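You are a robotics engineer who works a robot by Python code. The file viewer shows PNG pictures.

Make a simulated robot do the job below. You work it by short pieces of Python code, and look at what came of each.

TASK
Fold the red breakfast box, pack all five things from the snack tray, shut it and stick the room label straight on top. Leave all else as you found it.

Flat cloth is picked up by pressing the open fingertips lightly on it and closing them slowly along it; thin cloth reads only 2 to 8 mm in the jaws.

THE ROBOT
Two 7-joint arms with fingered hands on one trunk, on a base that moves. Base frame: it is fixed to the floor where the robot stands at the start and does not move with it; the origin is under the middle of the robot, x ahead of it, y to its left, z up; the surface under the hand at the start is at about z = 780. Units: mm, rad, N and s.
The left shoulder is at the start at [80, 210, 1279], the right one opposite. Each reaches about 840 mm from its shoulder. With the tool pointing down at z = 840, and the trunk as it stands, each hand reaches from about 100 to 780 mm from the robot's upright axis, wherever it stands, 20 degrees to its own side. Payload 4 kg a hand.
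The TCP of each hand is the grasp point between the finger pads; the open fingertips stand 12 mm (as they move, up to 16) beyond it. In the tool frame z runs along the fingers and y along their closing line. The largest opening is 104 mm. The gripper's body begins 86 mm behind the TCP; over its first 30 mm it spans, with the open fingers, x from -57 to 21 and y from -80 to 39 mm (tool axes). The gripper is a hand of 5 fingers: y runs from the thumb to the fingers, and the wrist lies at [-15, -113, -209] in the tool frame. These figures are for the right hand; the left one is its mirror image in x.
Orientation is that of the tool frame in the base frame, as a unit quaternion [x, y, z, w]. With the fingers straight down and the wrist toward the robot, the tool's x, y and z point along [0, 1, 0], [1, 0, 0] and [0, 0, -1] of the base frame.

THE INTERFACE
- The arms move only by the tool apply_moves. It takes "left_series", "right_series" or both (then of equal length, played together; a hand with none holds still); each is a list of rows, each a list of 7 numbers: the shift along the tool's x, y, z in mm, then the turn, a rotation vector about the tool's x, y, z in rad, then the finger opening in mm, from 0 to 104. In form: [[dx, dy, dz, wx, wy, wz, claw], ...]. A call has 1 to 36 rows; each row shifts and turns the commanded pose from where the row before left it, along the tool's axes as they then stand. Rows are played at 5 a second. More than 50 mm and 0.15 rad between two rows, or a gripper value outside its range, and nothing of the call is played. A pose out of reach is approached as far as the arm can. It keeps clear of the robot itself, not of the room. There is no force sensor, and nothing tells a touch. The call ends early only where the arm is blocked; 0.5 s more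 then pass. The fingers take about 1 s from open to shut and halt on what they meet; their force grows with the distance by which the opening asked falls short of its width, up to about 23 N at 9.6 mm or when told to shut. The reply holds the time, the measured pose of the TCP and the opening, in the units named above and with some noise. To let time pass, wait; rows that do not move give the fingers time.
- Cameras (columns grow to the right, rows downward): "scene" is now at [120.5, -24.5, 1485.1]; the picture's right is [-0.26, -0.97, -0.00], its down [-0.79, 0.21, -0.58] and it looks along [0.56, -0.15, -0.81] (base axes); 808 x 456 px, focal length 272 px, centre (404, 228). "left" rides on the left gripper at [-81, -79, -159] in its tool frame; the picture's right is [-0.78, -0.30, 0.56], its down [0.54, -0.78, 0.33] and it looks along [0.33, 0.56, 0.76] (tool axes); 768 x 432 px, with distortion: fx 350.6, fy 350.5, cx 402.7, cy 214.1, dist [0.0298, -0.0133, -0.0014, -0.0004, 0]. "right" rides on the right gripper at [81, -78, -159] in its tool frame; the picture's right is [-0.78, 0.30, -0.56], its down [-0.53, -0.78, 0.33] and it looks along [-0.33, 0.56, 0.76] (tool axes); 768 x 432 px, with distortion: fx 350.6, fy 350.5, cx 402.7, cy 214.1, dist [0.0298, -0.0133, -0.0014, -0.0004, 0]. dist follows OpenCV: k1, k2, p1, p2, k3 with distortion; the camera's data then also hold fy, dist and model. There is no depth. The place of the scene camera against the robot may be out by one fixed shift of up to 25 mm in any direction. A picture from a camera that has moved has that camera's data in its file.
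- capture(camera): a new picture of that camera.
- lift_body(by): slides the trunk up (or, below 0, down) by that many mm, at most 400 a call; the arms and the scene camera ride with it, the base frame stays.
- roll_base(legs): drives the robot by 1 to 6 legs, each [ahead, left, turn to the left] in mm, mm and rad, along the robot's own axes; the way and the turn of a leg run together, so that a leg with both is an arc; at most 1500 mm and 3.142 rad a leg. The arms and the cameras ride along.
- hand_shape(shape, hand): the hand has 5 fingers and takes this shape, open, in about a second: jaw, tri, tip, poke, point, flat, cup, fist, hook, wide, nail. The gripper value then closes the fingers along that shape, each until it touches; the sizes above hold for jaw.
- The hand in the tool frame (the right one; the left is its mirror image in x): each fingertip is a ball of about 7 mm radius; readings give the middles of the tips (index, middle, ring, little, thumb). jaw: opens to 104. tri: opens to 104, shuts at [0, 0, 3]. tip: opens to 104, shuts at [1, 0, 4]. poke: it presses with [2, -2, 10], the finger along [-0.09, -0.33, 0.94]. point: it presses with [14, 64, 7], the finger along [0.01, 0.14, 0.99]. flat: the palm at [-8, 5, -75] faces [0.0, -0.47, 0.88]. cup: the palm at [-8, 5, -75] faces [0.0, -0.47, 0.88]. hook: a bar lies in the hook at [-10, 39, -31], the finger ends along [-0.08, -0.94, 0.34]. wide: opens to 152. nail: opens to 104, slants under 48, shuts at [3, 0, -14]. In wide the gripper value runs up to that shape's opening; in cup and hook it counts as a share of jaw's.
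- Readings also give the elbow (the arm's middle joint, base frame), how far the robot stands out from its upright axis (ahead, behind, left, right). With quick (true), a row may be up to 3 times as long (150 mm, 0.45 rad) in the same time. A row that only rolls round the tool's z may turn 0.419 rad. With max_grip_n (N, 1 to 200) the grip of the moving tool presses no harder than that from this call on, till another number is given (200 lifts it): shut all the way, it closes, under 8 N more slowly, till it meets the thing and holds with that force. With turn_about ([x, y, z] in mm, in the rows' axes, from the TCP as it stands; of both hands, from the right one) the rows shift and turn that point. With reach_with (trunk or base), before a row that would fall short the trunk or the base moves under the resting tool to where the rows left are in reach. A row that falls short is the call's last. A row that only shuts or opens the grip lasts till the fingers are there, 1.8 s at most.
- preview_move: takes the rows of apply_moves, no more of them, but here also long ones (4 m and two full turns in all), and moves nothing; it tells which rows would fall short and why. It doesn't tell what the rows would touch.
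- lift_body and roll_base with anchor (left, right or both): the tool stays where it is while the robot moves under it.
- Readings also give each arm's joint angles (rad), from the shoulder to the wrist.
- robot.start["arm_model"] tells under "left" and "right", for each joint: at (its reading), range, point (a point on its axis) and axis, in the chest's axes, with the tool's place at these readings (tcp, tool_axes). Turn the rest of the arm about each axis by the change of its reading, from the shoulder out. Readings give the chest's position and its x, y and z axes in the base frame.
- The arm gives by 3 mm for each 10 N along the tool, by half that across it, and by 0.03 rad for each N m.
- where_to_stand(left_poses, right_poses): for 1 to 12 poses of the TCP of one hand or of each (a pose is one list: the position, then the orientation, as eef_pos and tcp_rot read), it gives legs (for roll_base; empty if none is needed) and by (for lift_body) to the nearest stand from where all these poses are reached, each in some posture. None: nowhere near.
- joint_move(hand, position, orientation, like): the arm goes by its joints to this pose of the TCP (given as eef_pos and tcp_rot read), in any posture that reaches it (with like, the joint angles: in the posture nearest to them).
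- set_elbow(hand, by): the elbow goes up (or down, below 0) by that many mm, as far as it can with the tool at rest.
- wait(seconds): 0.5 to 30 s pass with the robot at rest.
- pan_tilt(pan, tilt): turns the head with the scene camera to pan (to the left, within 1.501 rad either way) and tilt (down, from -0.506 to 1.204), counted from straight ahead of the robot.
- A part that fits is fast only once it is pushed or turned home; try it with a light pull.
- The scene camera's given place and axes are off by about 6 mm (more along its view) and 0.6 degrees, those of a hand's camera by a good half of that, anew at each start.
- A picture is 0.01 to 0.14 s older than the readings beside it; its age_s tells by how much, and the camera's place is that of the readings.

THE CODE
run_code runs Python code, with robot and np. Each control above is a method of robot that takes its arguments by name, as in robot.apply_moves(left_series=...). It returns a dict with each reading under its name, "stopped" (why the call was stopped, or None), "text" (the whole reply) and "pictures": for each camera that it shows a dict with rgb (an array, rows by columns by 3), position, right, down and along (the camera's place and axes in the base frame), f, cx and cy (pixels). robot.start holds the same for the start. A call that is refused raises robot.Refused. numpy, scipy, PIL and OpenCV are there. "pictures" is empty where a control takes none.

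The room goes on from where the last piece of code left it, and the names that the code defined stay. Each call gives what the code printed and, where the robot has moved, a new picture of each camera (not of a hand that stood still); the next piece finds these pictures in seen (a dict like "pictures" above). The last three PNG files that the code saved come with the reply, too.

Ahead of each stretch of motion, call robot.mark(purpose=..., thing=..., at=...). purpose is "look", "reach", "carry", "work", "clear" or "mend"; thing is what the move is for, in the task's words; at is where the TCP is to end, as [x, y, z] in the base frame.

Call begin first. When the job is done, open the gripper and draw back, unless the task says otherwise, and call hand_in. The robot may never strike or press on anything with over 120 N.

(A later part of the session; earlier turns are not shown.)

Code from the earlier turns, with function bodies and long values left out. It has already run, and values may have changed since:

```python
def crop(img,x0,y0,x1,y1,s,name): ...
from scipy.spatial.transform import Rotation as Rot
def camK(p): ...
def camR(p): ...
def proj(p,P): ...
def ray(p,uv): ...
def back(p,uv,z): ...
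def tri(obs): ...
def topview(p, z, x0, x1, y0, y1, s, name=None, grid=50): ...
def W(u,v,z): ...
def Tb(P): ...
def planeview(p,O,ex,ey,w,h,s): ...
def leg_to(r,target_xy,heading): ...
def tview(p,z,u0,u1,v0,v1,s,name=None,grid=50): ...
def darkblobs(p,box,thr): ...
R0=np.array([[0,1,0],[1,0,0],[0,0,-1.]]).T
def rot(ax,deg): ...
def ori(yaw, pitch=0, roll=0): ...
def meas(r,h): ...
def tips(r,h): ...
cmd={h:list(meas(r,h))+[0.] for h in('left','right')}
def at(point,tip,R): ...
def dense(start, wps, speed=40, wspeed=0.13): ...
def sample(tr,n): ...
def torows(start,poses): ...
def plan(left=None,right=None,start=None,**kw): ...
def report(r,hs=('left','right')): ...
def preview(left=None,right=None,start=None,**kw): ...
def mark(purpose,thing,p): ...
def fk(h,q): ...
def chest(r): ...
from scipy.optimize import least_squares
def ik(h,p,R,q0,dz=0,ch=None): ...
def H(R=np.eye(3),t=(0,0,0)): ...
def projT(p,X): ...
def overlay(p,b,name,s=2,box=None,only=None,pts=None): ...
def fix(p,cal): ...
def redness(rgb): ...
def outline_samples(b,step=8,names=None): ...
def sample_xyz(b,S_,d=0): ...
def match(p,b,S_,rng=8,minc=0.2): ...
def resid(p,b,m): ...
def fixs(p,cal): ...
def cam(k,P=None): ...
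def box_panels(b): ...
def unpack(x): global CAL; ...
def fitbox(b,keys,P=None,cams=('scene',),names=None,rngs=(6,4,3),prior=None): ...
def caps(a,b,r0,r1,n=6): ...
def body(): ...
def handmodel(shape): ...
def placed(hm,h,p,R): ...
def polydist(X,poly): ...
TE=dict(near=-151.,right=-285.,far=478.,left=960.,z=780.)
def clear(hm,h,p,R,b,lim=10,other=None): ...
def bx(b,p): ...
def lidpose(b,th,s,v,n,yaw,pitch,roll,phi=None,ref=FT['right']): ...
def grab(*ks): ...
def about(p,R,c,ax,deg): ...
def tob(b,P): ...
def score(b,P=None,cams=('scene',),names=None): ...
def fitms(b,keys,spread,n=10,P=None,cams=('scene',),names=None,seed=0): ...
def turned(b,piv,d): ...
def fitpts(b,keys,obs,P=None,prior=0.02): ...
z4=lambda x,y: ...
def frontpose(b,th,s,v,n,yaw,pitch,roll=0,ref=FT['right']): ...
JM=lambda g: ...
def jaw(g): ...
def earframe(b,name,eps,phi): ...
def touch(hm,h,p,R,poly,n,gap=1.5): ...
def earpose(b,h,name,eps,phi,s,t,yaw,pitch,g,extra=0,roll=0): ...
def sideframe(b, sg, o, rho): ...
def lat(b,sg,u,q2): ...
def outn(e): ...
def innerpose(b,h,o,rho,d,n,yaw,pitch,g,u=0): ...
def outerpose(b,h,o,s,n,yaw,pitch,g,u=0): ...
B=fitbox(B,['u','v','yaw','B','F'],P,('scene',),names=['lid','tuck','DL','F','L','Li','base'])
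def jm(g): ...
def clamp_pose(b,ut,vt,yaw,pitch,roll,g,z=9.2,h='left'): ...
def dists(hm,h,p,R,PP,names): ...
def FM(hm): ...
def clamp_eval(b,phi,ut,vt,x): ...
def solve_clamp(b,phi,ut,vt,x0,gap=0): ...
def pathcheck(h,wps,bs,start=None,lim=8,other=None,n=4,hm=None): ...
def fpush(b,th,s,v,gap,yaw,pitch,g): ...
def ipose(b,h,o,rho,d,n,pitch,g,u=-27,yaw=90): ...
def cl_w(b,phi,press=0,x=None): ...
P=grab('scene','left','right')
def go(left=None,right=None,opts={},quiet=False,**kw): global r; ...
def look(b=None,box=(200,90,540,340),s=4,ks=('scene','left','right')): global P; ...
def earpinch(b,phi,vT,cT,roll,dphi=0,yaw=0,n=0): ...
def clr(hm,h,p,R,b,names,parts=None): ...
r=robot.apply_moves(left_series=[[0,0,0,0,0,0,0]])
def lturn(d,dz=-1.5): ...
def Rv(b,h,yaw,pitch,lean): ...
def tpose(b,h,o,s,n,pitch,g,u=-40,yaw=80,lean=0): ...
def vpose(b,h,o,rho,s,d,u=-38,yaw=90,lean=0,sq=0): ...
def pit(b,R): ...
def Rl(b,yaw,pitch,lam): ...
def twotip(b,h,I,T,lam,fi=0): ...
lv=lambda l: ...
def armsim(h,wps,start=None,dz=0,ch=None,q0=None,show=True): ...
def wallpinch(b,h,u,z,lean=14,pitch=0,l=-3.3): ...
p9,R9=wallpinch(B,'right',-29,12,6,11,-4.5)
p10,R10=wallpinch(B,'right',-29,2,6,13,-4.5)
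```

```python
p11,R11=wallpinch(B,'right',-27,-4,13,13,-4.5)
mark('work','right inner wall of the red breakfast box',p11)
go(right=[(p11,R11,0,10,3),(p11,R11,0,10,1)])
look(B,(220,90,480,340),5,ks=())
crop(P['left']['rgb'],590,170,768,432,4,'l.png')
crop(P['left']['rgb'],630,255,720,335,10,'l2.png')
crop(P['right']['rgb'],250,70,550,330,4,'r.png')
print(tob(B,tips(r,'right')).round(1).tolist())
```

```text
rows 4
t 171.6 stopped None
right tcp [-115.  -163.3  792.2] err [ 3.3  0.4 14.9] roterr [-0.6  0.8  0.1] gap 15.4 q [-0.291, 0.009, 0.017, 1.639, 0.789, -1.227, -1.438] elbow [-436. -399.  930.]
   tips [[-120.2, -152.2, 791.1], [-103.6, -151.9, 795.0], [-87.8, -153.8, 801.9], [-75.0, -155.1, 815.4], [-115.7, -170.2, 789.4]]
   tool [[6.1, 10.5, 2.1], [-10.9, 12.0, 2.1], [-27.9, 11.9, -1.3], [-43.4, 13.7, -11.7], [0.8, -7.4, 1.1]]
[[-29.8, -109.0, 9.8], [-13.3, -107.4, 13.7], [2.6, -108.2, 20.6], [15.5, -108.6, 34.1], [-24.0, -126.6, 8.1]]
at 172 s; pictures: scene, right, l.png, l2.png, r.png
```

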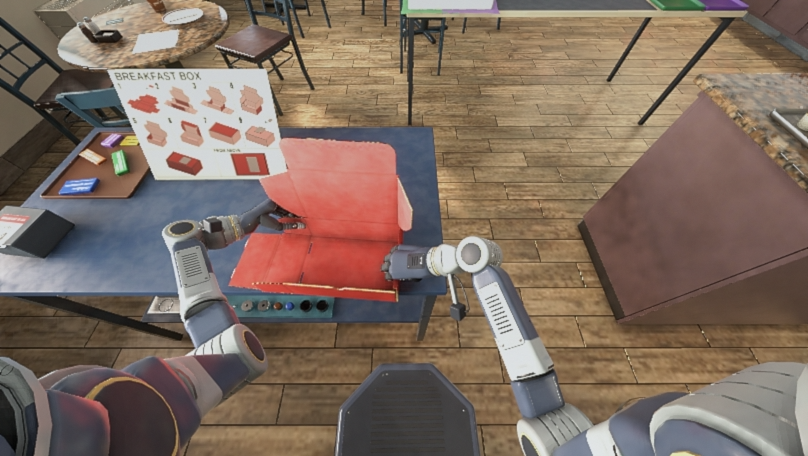

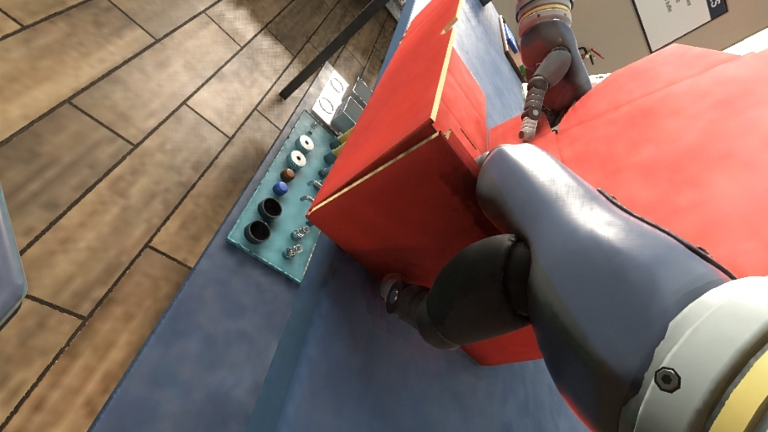

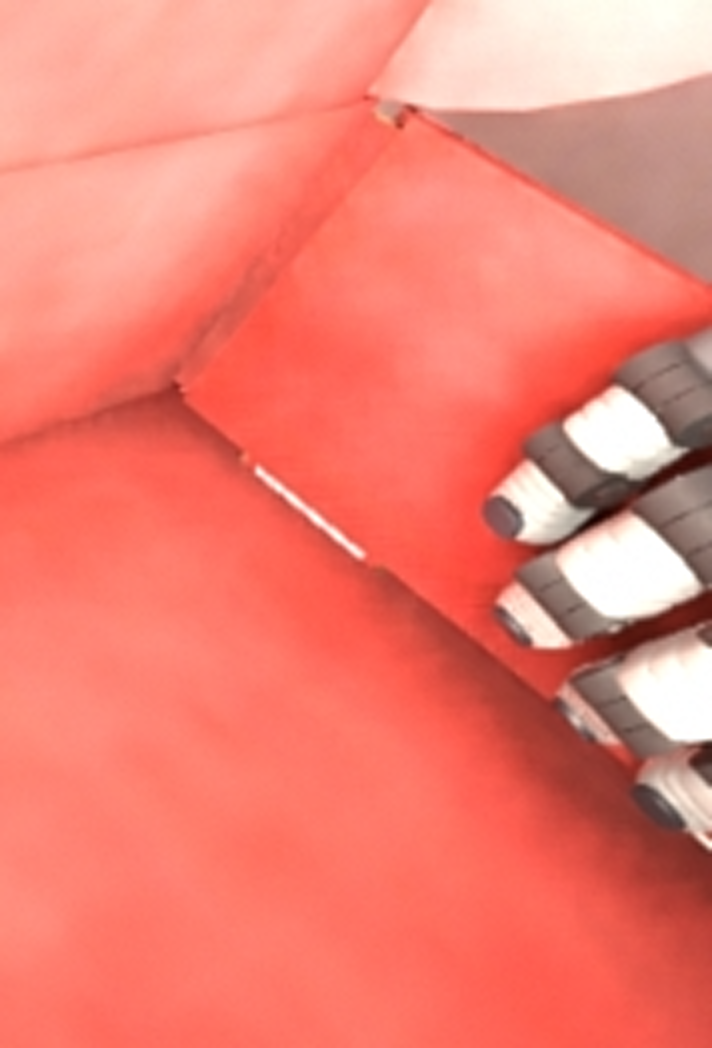

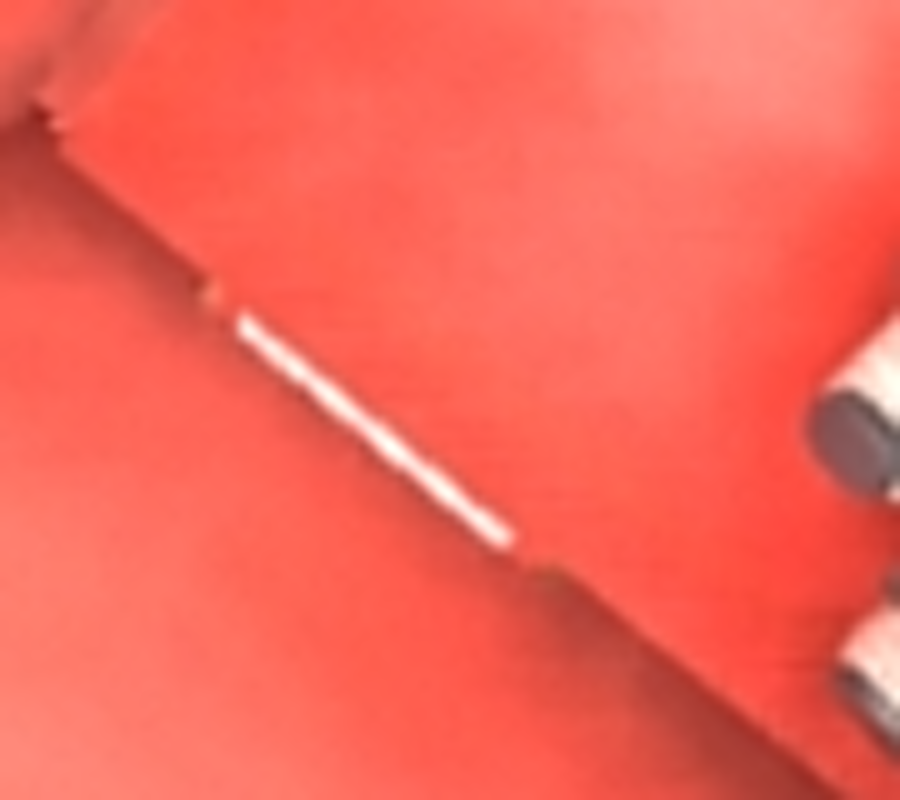

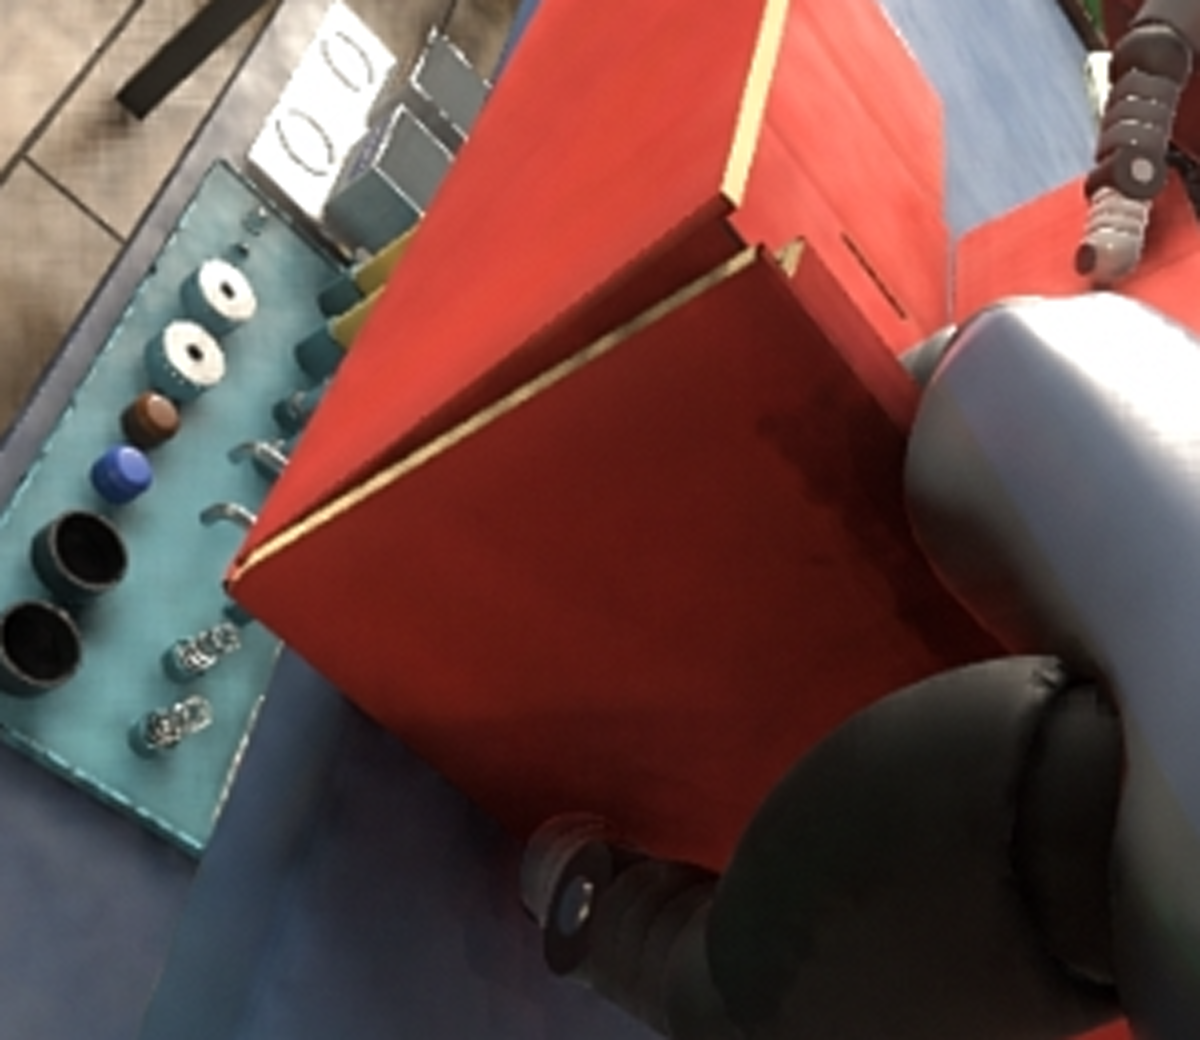

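```python
pa,Ra=wallpinch(B,'right',-22,20,22,9,-4.5);pb,Rb_=wallpinch(B,'right',-19,22,33,6,-4.5);pc,Rc_=wallpinch(B,'right',-19,6,33,6,-4.5)
for p,R in((pa,Ra),(pb,Rb_)):print(clr(jm(8),'right',p,R,dict(B,Ri=180),('R','Ri','DR','F'),('palm','thenar','flange','cam')),ik('right',p,R,np.array(r['right_joint angles']))[:2])
mark('work','right inner wall of the red breakfast box',pc)
go(right=[(pa,Ra,0,14,2),(pb,Rb_,0,10,2),(pc,Rc_,0,6,3),(pc,Rc_,0,6,1)])
look(B,(220,90,480,340),5,ks=())
crop(P['left']['rgb'],590,170,768,432,4,'l.png')
crop(P['left']['rgb'],630,255,720,335,10,'l2.png')
crop(P['right']['rgb'],250,70,550,330,4,'r.png')
print(tob(B,tips(r,'right')).round(1).tolist())
```

```text
{'R': ('palm', -5), 'Ri': ('palm', -9), 'DR': ('palm', 39), 'F': ('palm', 10)} (array([-0.32791781, -0.06127503, -0.02368734,  1.73271841,  0.66643839,
       -1.08483413, -1.44524104]), np.float64(0.002220336311932821))
{'R': ('palm', -11), 'Ri': ('palm', -8), 'DR': ('palm', 54), 'F': ('palm', -2)} (array([-0.35992162, -0.15495632, -0.08168835,  1.78945121,  0.5323488 ,
       -0.87413344, -1.47252553]), np.float64(0.00528745752253626))
rows 8
t 173.6 stopped None
right tcp [-109.7 -163.9  802.4] err [ 0.6  0.4 15.1] roterr [ 0.9  1.5 -0.2] gap 13.4 q [-0.365, -0.152, -0.068, 1.791, 0.555, -0.892, -1.466] elbow [-481. -419.  936.]
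   tips [[-112.7, -152.4, 797.7], [-98.4, -152.9, 806.5], [-86.7, -153.3, 817.8], [-79.7, -154.2, 836.7], [-111.4, -172.0, 800.0]]
   tool [[5.9, 10.9, 3.3], [-10.9, 11.6, 3.3], [-26.8, 12.6, -0.1], [-42.7, 13.8, -12.5], [2.2, -8.3, 0.5]]
[[-22.3, -108.6, 16.4], [-8.0, -108.1, 25.2], [3.7, -107.6, 36.5], [10.8, -108.0, 55.4], [-19.6, -128.0, 18.7]]
at 174 s; pictures: scene, right, l.png, l2.png, r.png
```

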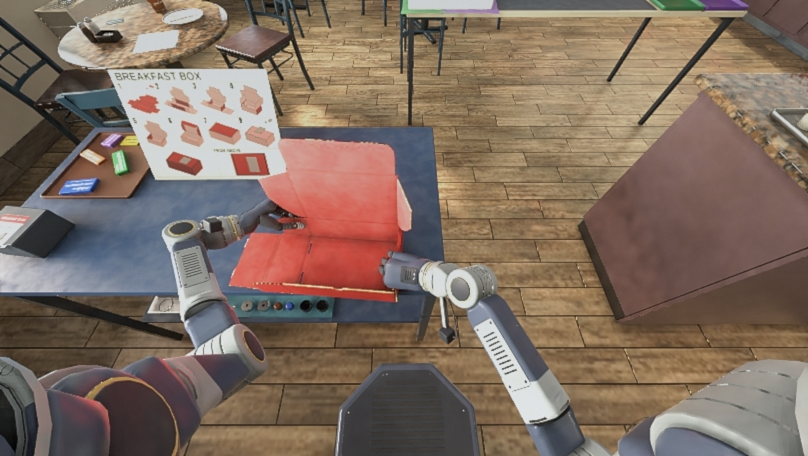

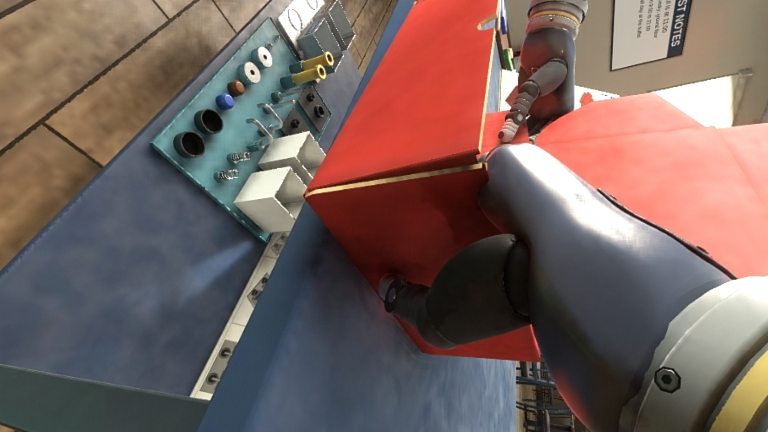

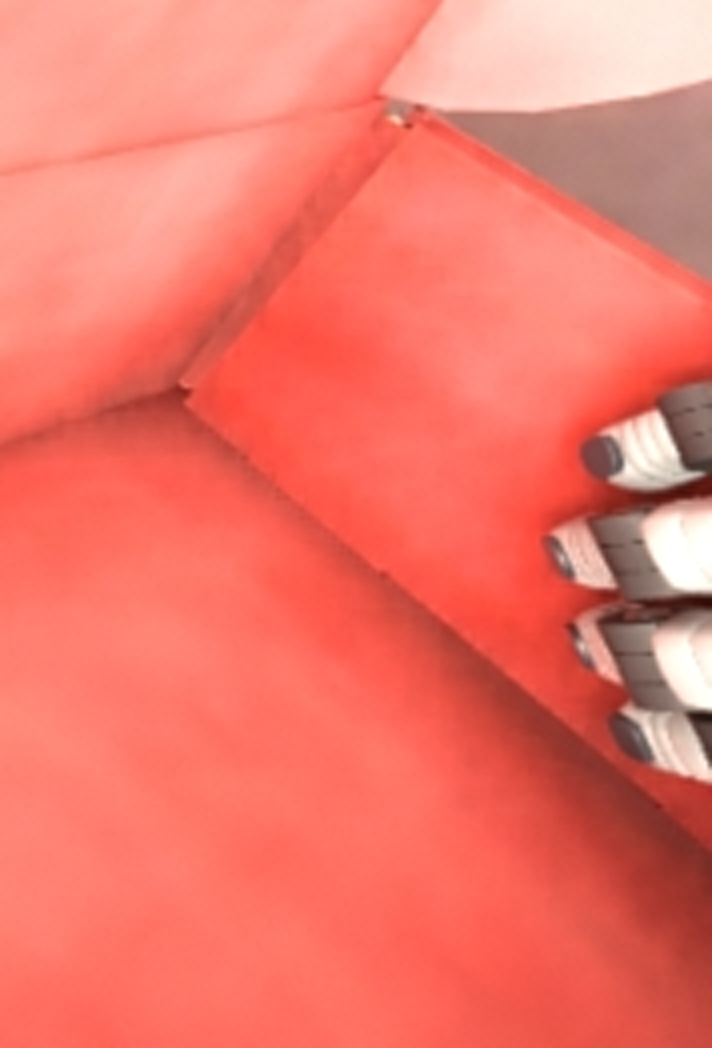

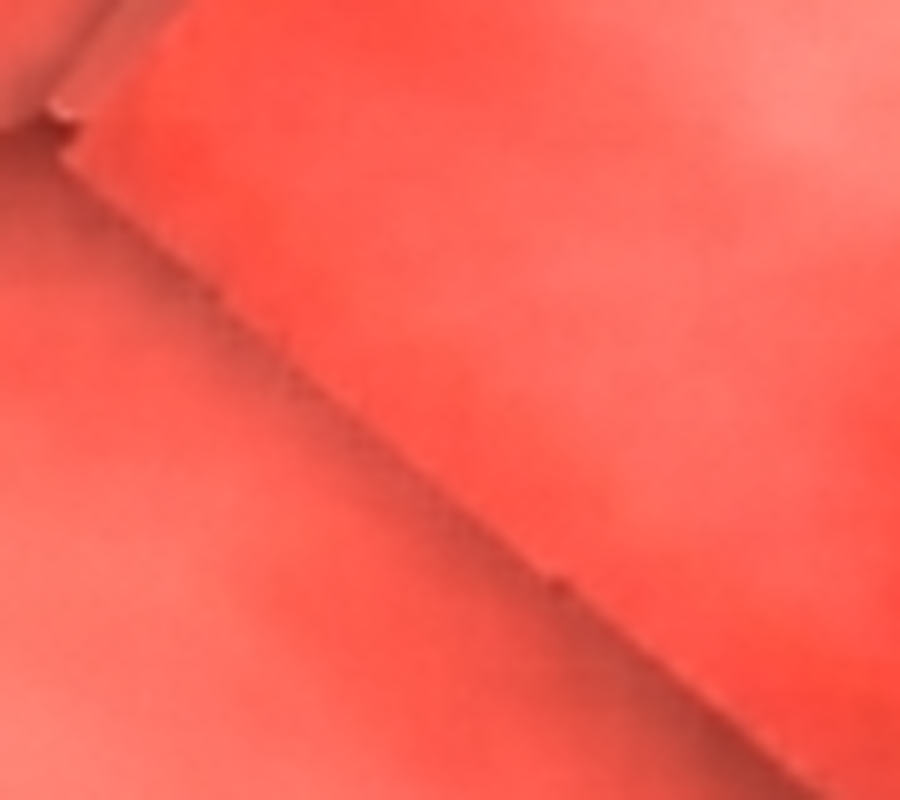

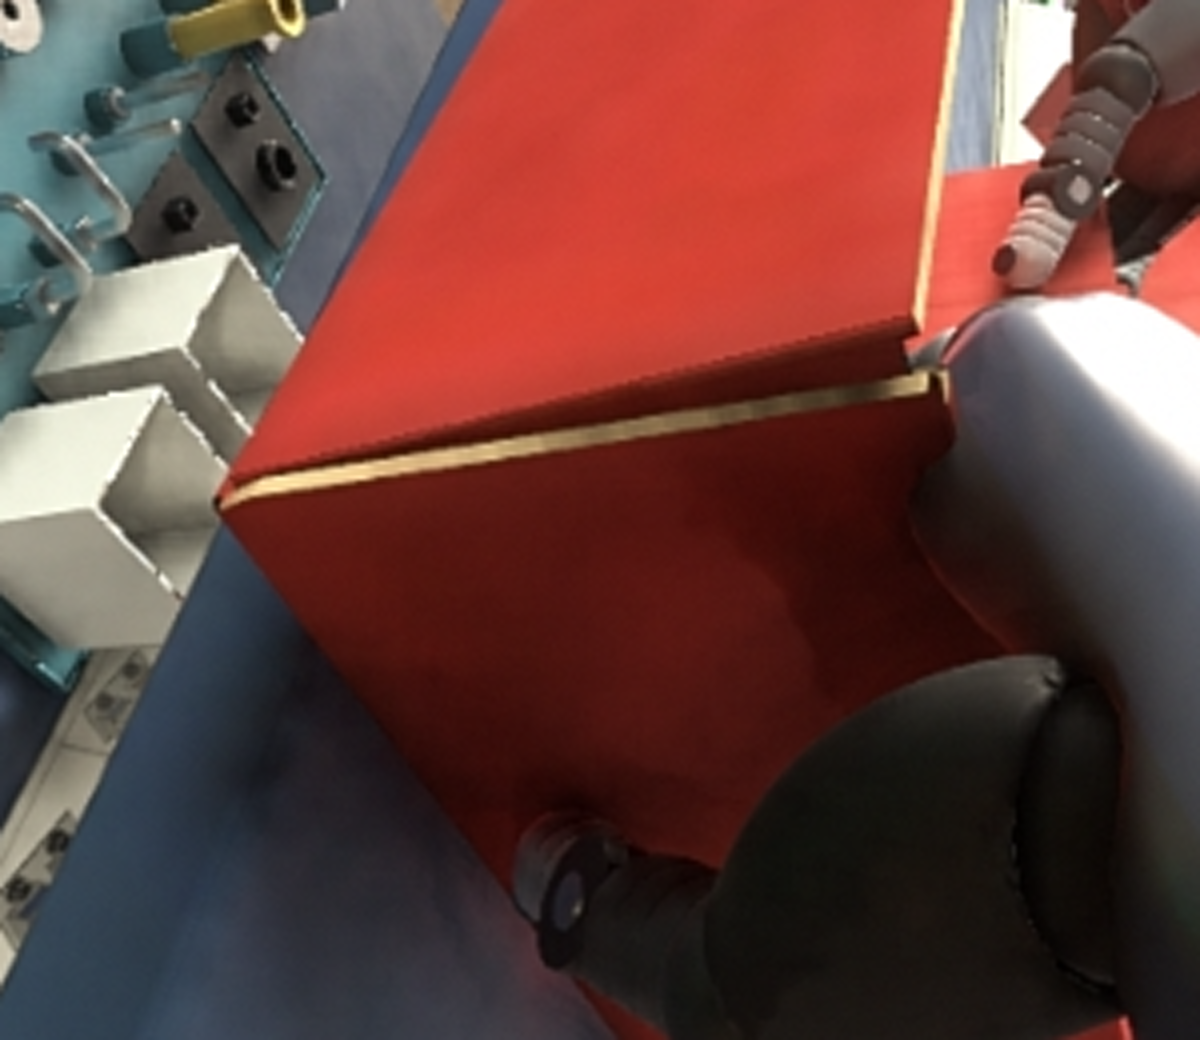

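```python
B.update(R=90,Ri=180,FR=90,BR=90,F=87,B=86)
b2=fitbox(B,['u','v','yaw','B','lid','BL'],P,('scene','left'),names=['lid','tuck','DL','L','Li','base','BL','B','slot0','slot1'],rngs=(6,4,3))
b2=fitbox(b2,['F','FL'],P,('scene',),names=['F','FL'],rngs=(3,2))
overlay(cam('scene',P),b2,'s.png',5,box=(220,90,480,340));overlay(cam('left',P),b2,'l.png',1.5);overlay(cam('right',P),b2,'r.png',1.5)
for n in('FE','BE','IW','IW2','OW'):print(n,globals()[n])
print(tob(b2,tips(r,'left')).round(1).tolist(),tob(b2,tips(r,'right')).round(1).tolist())
```

```text
{'u': -85.0, 'v': -43.6, 'yaw': -5.3, 'B': 89.6, 'lid': -6.6, 'BL': -7.4} [(177, np.float64(0.48)), (45, np.float64(1.03))]
{'F': 78.0, 'FL': -1.8} [(70, np.float64(0.39))]
FE [(-3, 80, 38, 52, 35, 22, 22, 14), (0, 97, 38, 52, 38, 22, 22, 0), (35, 94, 38, 52, 55, 22, 22, 0), (65, 88, 38, 50, 72, 22, 22, 0), (92, 80, 36, 50, 90, 22, 22, 0), (122, 73, 36, 50, 104, 20, 22, 0), (145, 69, 36, 50, 112, 18, 22, 0), (162, 67, 36, 50, 116, 16, 22, 0)]
BE [(-8, 61, 45, 55, 82, 12, 22, 12), (0, 94, 40, 55, 90, 12, 22, 0), (35, 92, 40, 54, 98, 14, 22, 0), (65, 78, 38, 52, 96, 18, 22, 0), (92, 63, 36, 50, 85, 20, 22, 0), (122, 55, 36, 50, 68, 20, 22, 0), (145, 51, 38, 50, 56, 18, 22, 0), (162, 49, 40, 50, 50, 16, 22, 0)]
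IW [(0, 118, 5, 58, 42), (0, 66, 36, 58, 42), (14, 62, 22, 62, 42), (32, 62, 14, 66, 42), (55, 62, 11, 72, 40), (80, 62, 10, 78, 36), (103, 62, 10, 80, 32), (125, 60, 10, 82, 25), (145, 58, 10, 84, 18), (162, 56, 10, 85, 12)]
IW2 [(70, 62, 10, 77, 36), (98, 61, 10, 80, 31), (122, 58, 10, 82, 24), (142, 56, 10, 84, 18), (158, 54, 10, 85, 12)]
OW [(0, 114, 12, 70, 42), (0, 76, 36, 70, 42), (12, 73, 19, 70, 42), (28, 69, 13, 72, 42), (48, 66, 11, 74, 40), (72, 66, 10, 78, 36)]
[[92.6, 130.9, 63.2], [91.3, 139.9, 48.4], [92.4, 155.4, 37.2], [99.0, 171.3, 32.7], [80.0, 136.0, 56.4]] [[-17.5, -110.9, 16.4], [-3.3, -110.1, 25.2], [8.5, -109.4, 36.5], [15.5, -109.7, 55.4], [-14.5, -130.3, 18.7]]
at 174 s; pictures: s.png, l.png, r.png
```

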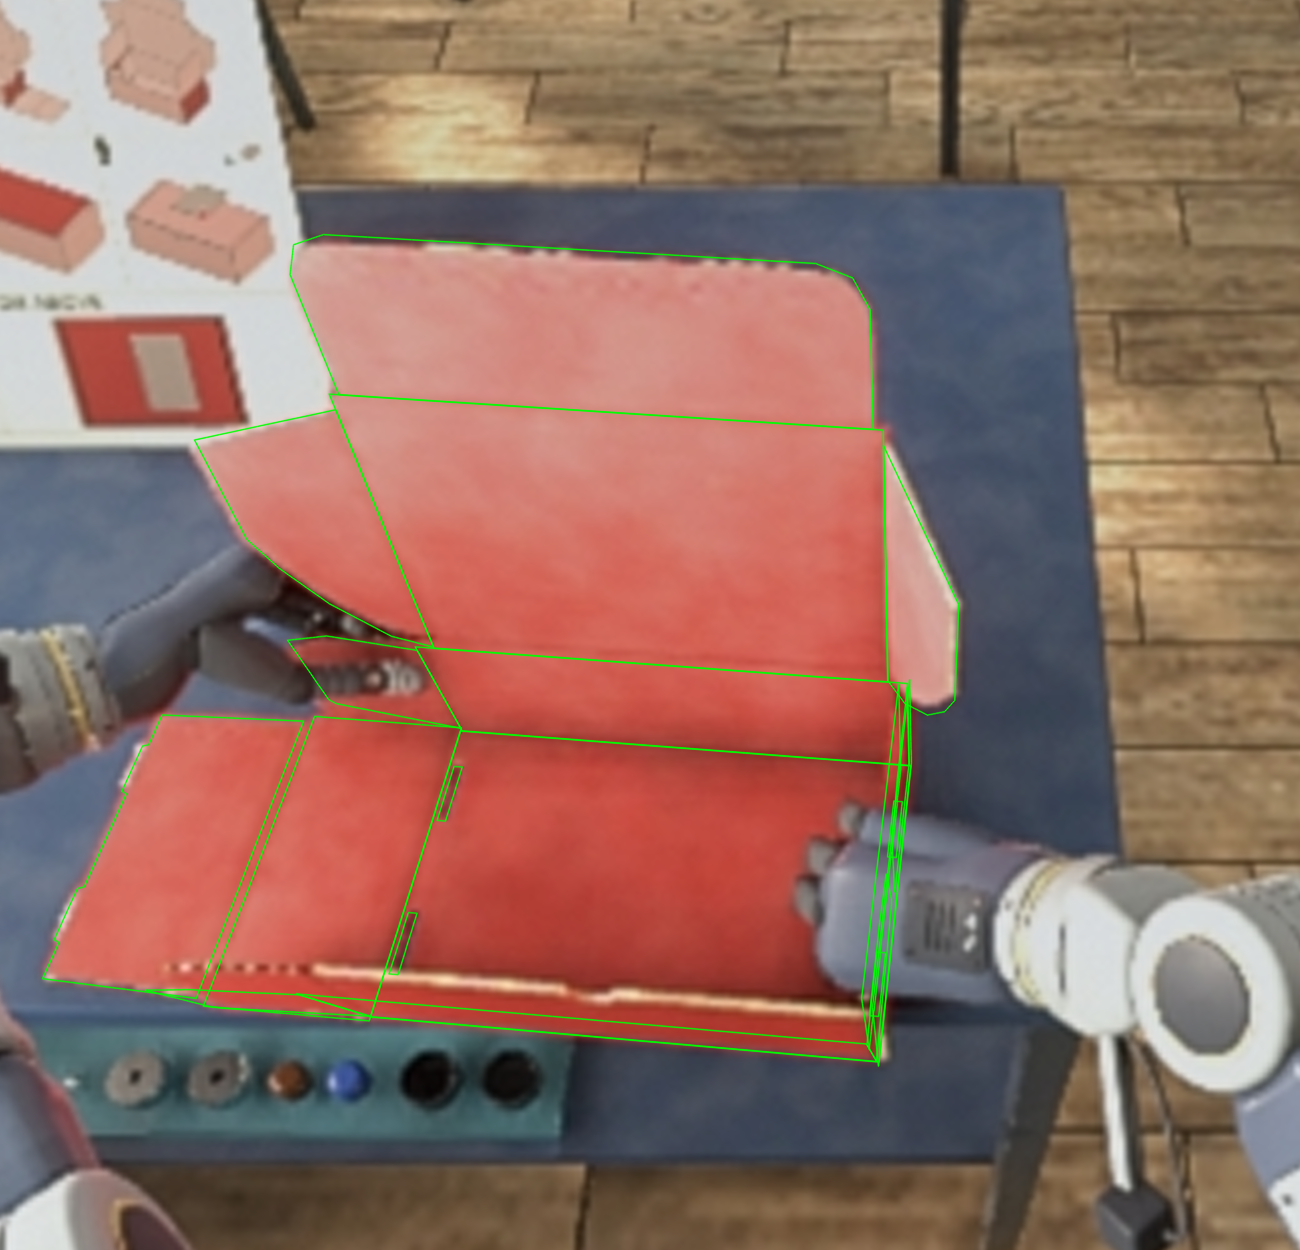

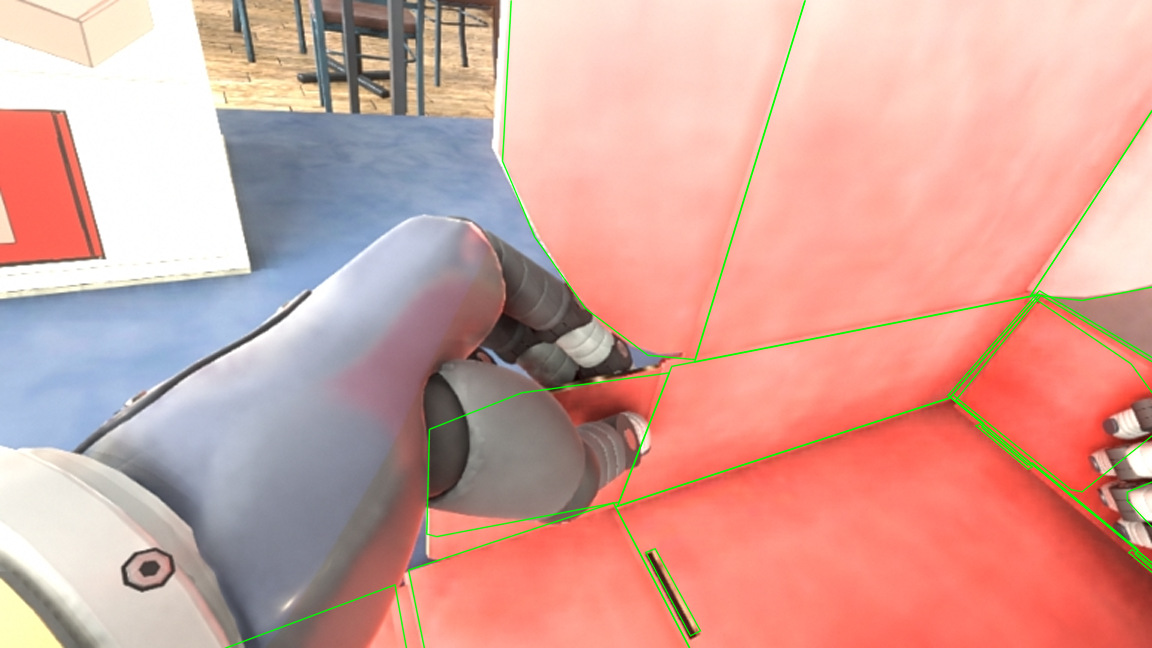

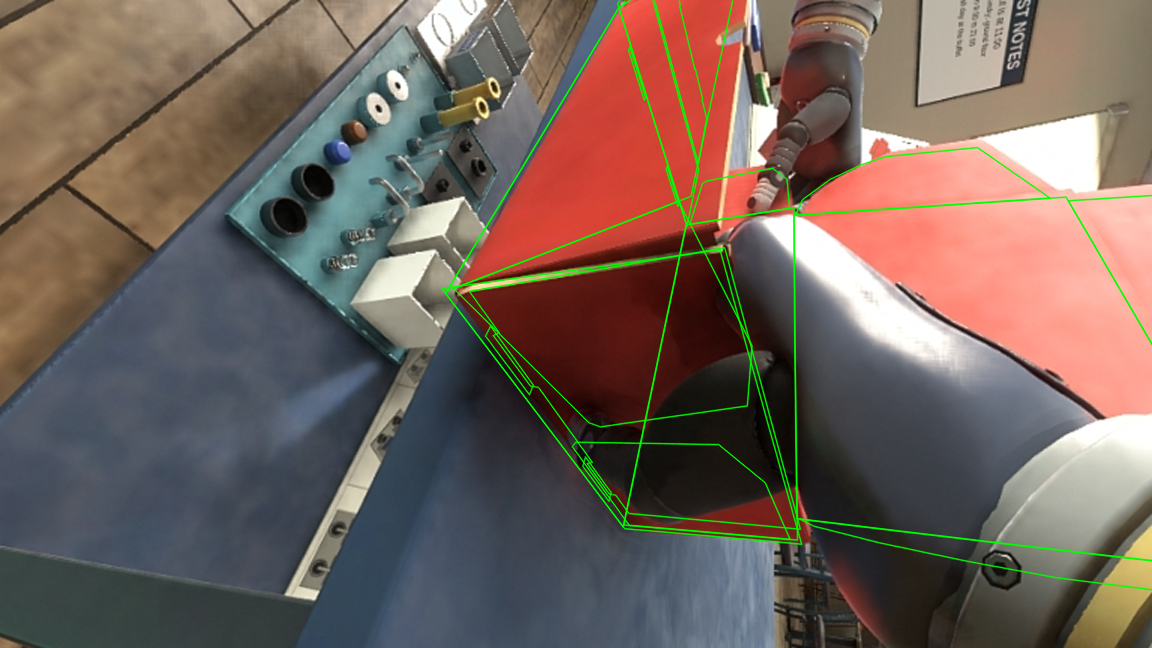

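```python
B.update(u=-84.5,v=-44,yaw=-5,F=86.5,B=87,lid=-3,BL=-4,FL=-2,DL=0)
def eul(b,R): e=Rot.from_matrix(rot('z',-b['yaw'])@R@R0.T).as_euler('ZYX',degrees=True);return np.array([e[0],-e[1],e[2]]).round()
def optp(h,b,tip,fi,R_0,g0,touchn,want=14,gfix=False,Rp=None,wp=0.05,other=None,ws=0.12,skip=(),tf=('index','middle','ring','little'),gr=(16,104)):
    PP={k:v for k,v in box_panels(b).items() if not k.startswith('slot') and k not in skip};m=[1 if h=='right' else -1,1,1]
    c=np.array(tip);PP={k:v for k,v in PP.items() if polydist(c[None],v)[0]<260}
    lo=np.array([TE['near'],TE['right'],720]);hi=np.array([TE['far'],TE['left'],TE['z']])
    def pose(x):
        g=g0 if gfix else float(np.clip(g0+x[3],*gr));R=Rot.from_rotvec(np.radians(x[:3])).as_matrix()@R_0
        return at(c,(jaw(g)*m)[fi],R),R,g
    def f(x):
        p,R,g=pose(x);hm=JM(g);S_=placed(hm,h,p,R);fm=np.array([n in tf for n in hm[0]]);o=[]
        for n,poly in PP.items():
            d=polydist(S_[:,:3],poly)-S_[:,3]-1.5
            o.append(np.maximum(0,np.where(fm,-0.5,want*0.7)-d) if n in touchn else np.maximum(0,(want if n not in('base','L','Li') else 8)-d))
        d=np.linalg.norm(np.maximum(0,np.maximum(lo-S_[:,:3],S_[:,:3]-hi)),axis=1)-S_[:,3];o.append(np.maximum(0,11-d))
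        if other is not None: o.append(np.maximum(0,25-(np.linalg.norm(S_[:,None,:3]-other[None,:,:3],axis=2)-S_[:,3,None]-other[None,:,3]).min(1)))
        o.append(x*ws*[1,1,1,0.5])
        if Rp is not None:o.append(wp*np.degrees(Rot.from_matrix(R@Rp.T).as_rotvec()))
        return np.concatenate(o)
    s=least_squares(f,np.zeros(4),diff_step=None,x_scale=5,max_nfev=40);return pose(s.x)
def earpt(b,name,eps,s,t,n=8.5):
    bb,O,es,et,nn=earframe(b,name,eps,b[name[0]]);return O+es*s+et*t+nn*n,bb
bb,O,es,et,nn=earframe(B,'BL',45,87);print(tob(B,O).round(),es.round(2),et.round(2),nn.round(2))
hinge=O.copy()
def lspin(d):
    Q=Rot.from_rotvec(es*np.radians(d)).as_matrix();return hinge+Q@(LP2[0]-hinge),Q@LP2[1],0
LP2=(cmd['left'][0].copy(),cmd['left'][1].copy())
w=lspin(45);print(eul(B,LP2[1]),eul(B,w[1]),clear(jm(3),'left',w[0],w[1],dict(B,BL=41),14),tob(B,w[0]).round())
oth=placed(jm(8),'right',*meas(r,'right'))
R_,g_=w[1],45;BLW=[]
for eps,s,t in((45,50,45),(70,48,55),(95,46,56),(120,45,56),(142,45,56),(162,45,56)):
    tip,bb=earpt(B,'BL',eps,s,t)
    p,R_,g_=optp('left',bb,tip,0,R_,g_,('BL',),Rp=ori(B['yaw']-15,20,0),wp=0.06,other=oth)
    BLW.append((p,R_,g_,bb));print(eps,eul(B,R_),round(g_),clear(jm(g_),'left',p,R_,bb,12,oth),tob(B,p+(jaw(g_)*[-1,1,1])@R_.T).round()[[0,3,4]].tolist())
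```

```text
[ 81. 124.   0.] [ 0.05 -0.    1.  ] [-0.64  0.77  0.04] [ 0.77  0.64 -0.04]
[ -6.  12. -53.] [ 39.  13. -50.] ['index/B 1', 'index/BL -0', 'index/DL 6'] [ 76. 134.  58.]
45 [ 27.  15. -40.] 43 ['index/BL 0'] [[58.0, 162.0, 51.0], [41.0, 208.0, 35.0], [6.0, 141.0, 33.0]]
70 [ 19.  18. -32.] 41 ['index/BL 0'] [[35.0, 151.0, 51.0], [23.0, 200.0, 41.0], [-16.0, 139.0, 31.0]]
95 [ 12.  18. -26.] 39 ['index/BL 1'] [[27.0, 127.0, 49.0], [19.0, 178.0, 45.0], [-23.0, 123.0, 30.0]]
120 [  7.  20. -21.] 39 ['index/BL 0'] [[31.0, 103.0, 48.0], [26.0, 155.0, 48.0], [-20.0, 103.0, 29.0]]
142 [  3.  21. -20.] 41 ['index/BL -0'] [[43.0, 85.0, 47.0], [40.0, 137.0, 48.0], [-10.0, 88.0, 26.0]]
162 [  9.  21. -13.] 60 ['thumb/base 11', 'index/BL 0'] [[58.0, 73.0, 46.0], [48.0, 124.0, 54.0], [-12.0, 68.0, 20.0]]
at 174 s; pictures: none, as the robot has not moved
```

```python
B2=dict(B,BL=80,B=85)
R_,g_=ori(B['yaw']-15,28,-5),35;FLW=[]
for eps,s,t,fi in((-2,48,56,0),(25,48,56,0),(50,48,56,0),(75,47,56,0),(100,46,56,0),(125,45,56,0),(147,45,56,0),(165,45,56,0)):
    tip,bb=earpt(B2,'FL',eps,s,t)
    if eps>=75: g_=max(g_,72)
    p,R_,g_=optp('left',bb,tip,fi,R_,g_,('FL',),Rp=ori(B['yaw']-15,12,-10),wp=0.05,other=oth,want=12)
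    FLW.append((p,R_,g_,bb));print(eps,eul(B,R_),round(g_),clear(jm(g_),'left',p,R_,bb,11,oth),tob(B,p+(jaw(g_)*[-1,1,1])@R_.T).round()[[0,3,4]].tolist(),ik('left',p,R_,np.array(r['left_joint angles']))[0].round(2))
```

```text
-2 [ 4. 35. -6.] 55 ['middle/FL -1'] [[-95.0, 180.0, 47.0], [-106.0, 229.0, 59.0], [-153.0, 181.0, 8.0]] [ 1.01 -0.4   0.26  1.75  1.4  -1.33 -1.62]
25 [ 2. 31. -7.] 55 ['index/FL 0'] [[-68.0, 178.0, 49.0], [-76.0, 228.0, 61.0], [-129.0, 183.0, 13.0]] [ 0.93 -0.35  0.22  1.77  1.29 -1.28 -1.5 ]
50 [-0. 29. -7.] 56 ['index/FL -0'] [[-47.0, 166.0, 50.0], [-53.0, 217.0, 62.0], [-109.0, 173.0, 16.0]] [ 0.87 -0.32  0.17  1.79  1.21 -1.24 -1.4 ]
75 [-2. 26. -7.] 72 ['index/FL 0'] [[-32.0, 147.0, 50.0], [-37.0, 198.0, 62.0], [-110.0, 156.0, 12.0]] [ 0.82 -0.34  0.14  1.82  1.15 -1.21 -1.34]
100 [-4. 24. -8.] 72 ['index/FL 0'] [[-28.0, 123.0, 49.0], [-30.0, 174.0, 61.0], [-107.0, 134.0, 14.0]] [ 0.78 -0.37  0.1   1.87  1.09 -1.17 -1.28]
125 [-5. 22. -8.] 72 ['index/FL 1'] [[-33.0, 99.0, 48.0], [-34.0, 150.0, 60.0], [-113.0, 112.0, 15.0]] [ 0.75 -0.42  0.07  1.92  1.05 -1.15 -1.25]
147 [-6. 21. -8.] 72 ['index/FL 1'] [[-47.0, 82.0, 47.0], [-46.0, 133.0, 59.0], [-127.0, 97.0, 17.0]] [ 0.73 -0.48  0.07  1.97  1.03 -1.16 -1.25]
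165 [-8. 16. -9.] 65 ['index/FL 0'] [[-61.0, 72.0, 46.0], [-58.0, 123.0, 58.0], [-137.0, 88.0, 24.0]] [ 0.7  -0.49  0.07  2.03  0.93 -1.21 -1.15]
at 174 s; pictures: none, as the robot has not moved
```

```python
ph,Rh=wallpinch(dict(B,u=-82.5,v=-45.7,yaw=-4.2),'right',-19,12,33,6,-4.5);print((ph-cmd['right'][0]).round(1))
w45=lspin(45)
mid=(w45[0]+rot('z',B['yaw'])@np.array([-4,6,-1]),w45[1],26)
wl=[(*lspin(22),30),(*w45,30),(*mid,20,2),(*BLW[0][:3],20,2)]+[(*w[:3],18) for w in BLW[1:]]+[(*BLW[-1][:3],18,1)]
pathcheck('left',[w[:3] for w in wl[2:4]],[dict(B,BL=38)]*2,start=list(w45),lim=8,n=2)
mark('work','back left ear of the red breakfast box',wl[-1][0])
go(left=wl,right=[(ph,Rh,0,10,1),(ph,Rh,0,10,9)],opts=dict(max_grip_n=200))
look(dict(B,BL=162),(220,90,480,340),5,ks=('scene','left'))
print(tob(B,tips(r,'left')).round(1).tolist())
```

```text
[0. 0. 6.]
    0 0.5 ['index/B 8', 'index/BL 4']
0 [ -0.  89. 839.] 26 [] ik 0.0 [ 0.68 -0.1  -0.12  1.6   1.06 -0.74 -0.3 ]
    1 0.5 ['index/BL 3']
1 [-40. 108. 824.] 43 ['index/BL -5'] ik 0.0 [ 0.73 -0.1  -0.03  1.63  1.04 -0.98 -0.53]
rows 18
t 177.7 stopped None
left tcp [-56.6  26.5 816.8] err [-0.8 -1.4  0.4] roterr [-0.1 -0.3  0.1] gap 60.3 q [0.532, -0.318, -0.194, 1.861, 0.621, -0.695, -0.572] elbow [-521.  -29.  953.]
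   tips [[-21.3, 22.3, 827.9], [-19.6, 39.2, 825.2], [-21.5, 56.4, 823.9], [-23.5, 73.6, 832.7], [-91.1, 23.1, 800.7]]
   tool [[-6.2, 36.6, 3.5], [10.9, 38.4, 3.2], [28.0, 37.3, 0.2], [42.9, 39.8, -12.0], [-0.2, -38.1, 2.9]]
right tcp [-109.  -164.9  801.4] err [ 1.3 -0.7  8.1] roterr [-0.  -0.1 -0.2] gap 10.2 q [-0.37, -0.162, -0.079, 1.794, 0.52, -0.86, -1.463] elbow [-486. -422.  936.]
   tips [[-111.9, -153.5, 796.4], [-97.7, -154.8, 805.7], [-85.3, -154.9, 818.0], [-79.6, -156.9, 836.5], [-110.7, -173.0, 799.1]]
   tool [[5.9, 10.9, 3.3], [-11.1, 10.7, 3.3], [-28.2, 11.9, -0.2], [-43.2, 11.7, -12.6], [2.2, -8.3, 0.5]]
[[57.2, 71.6, 46.6], [57.5, 88.5, 43.9], [54.0, 105.5, 42.6], [50.6, 122.5, 51.4], [-12.4, 66.3, 19.4]]
at 178 s; pictures: scene, right, left, s.png, l.png
```

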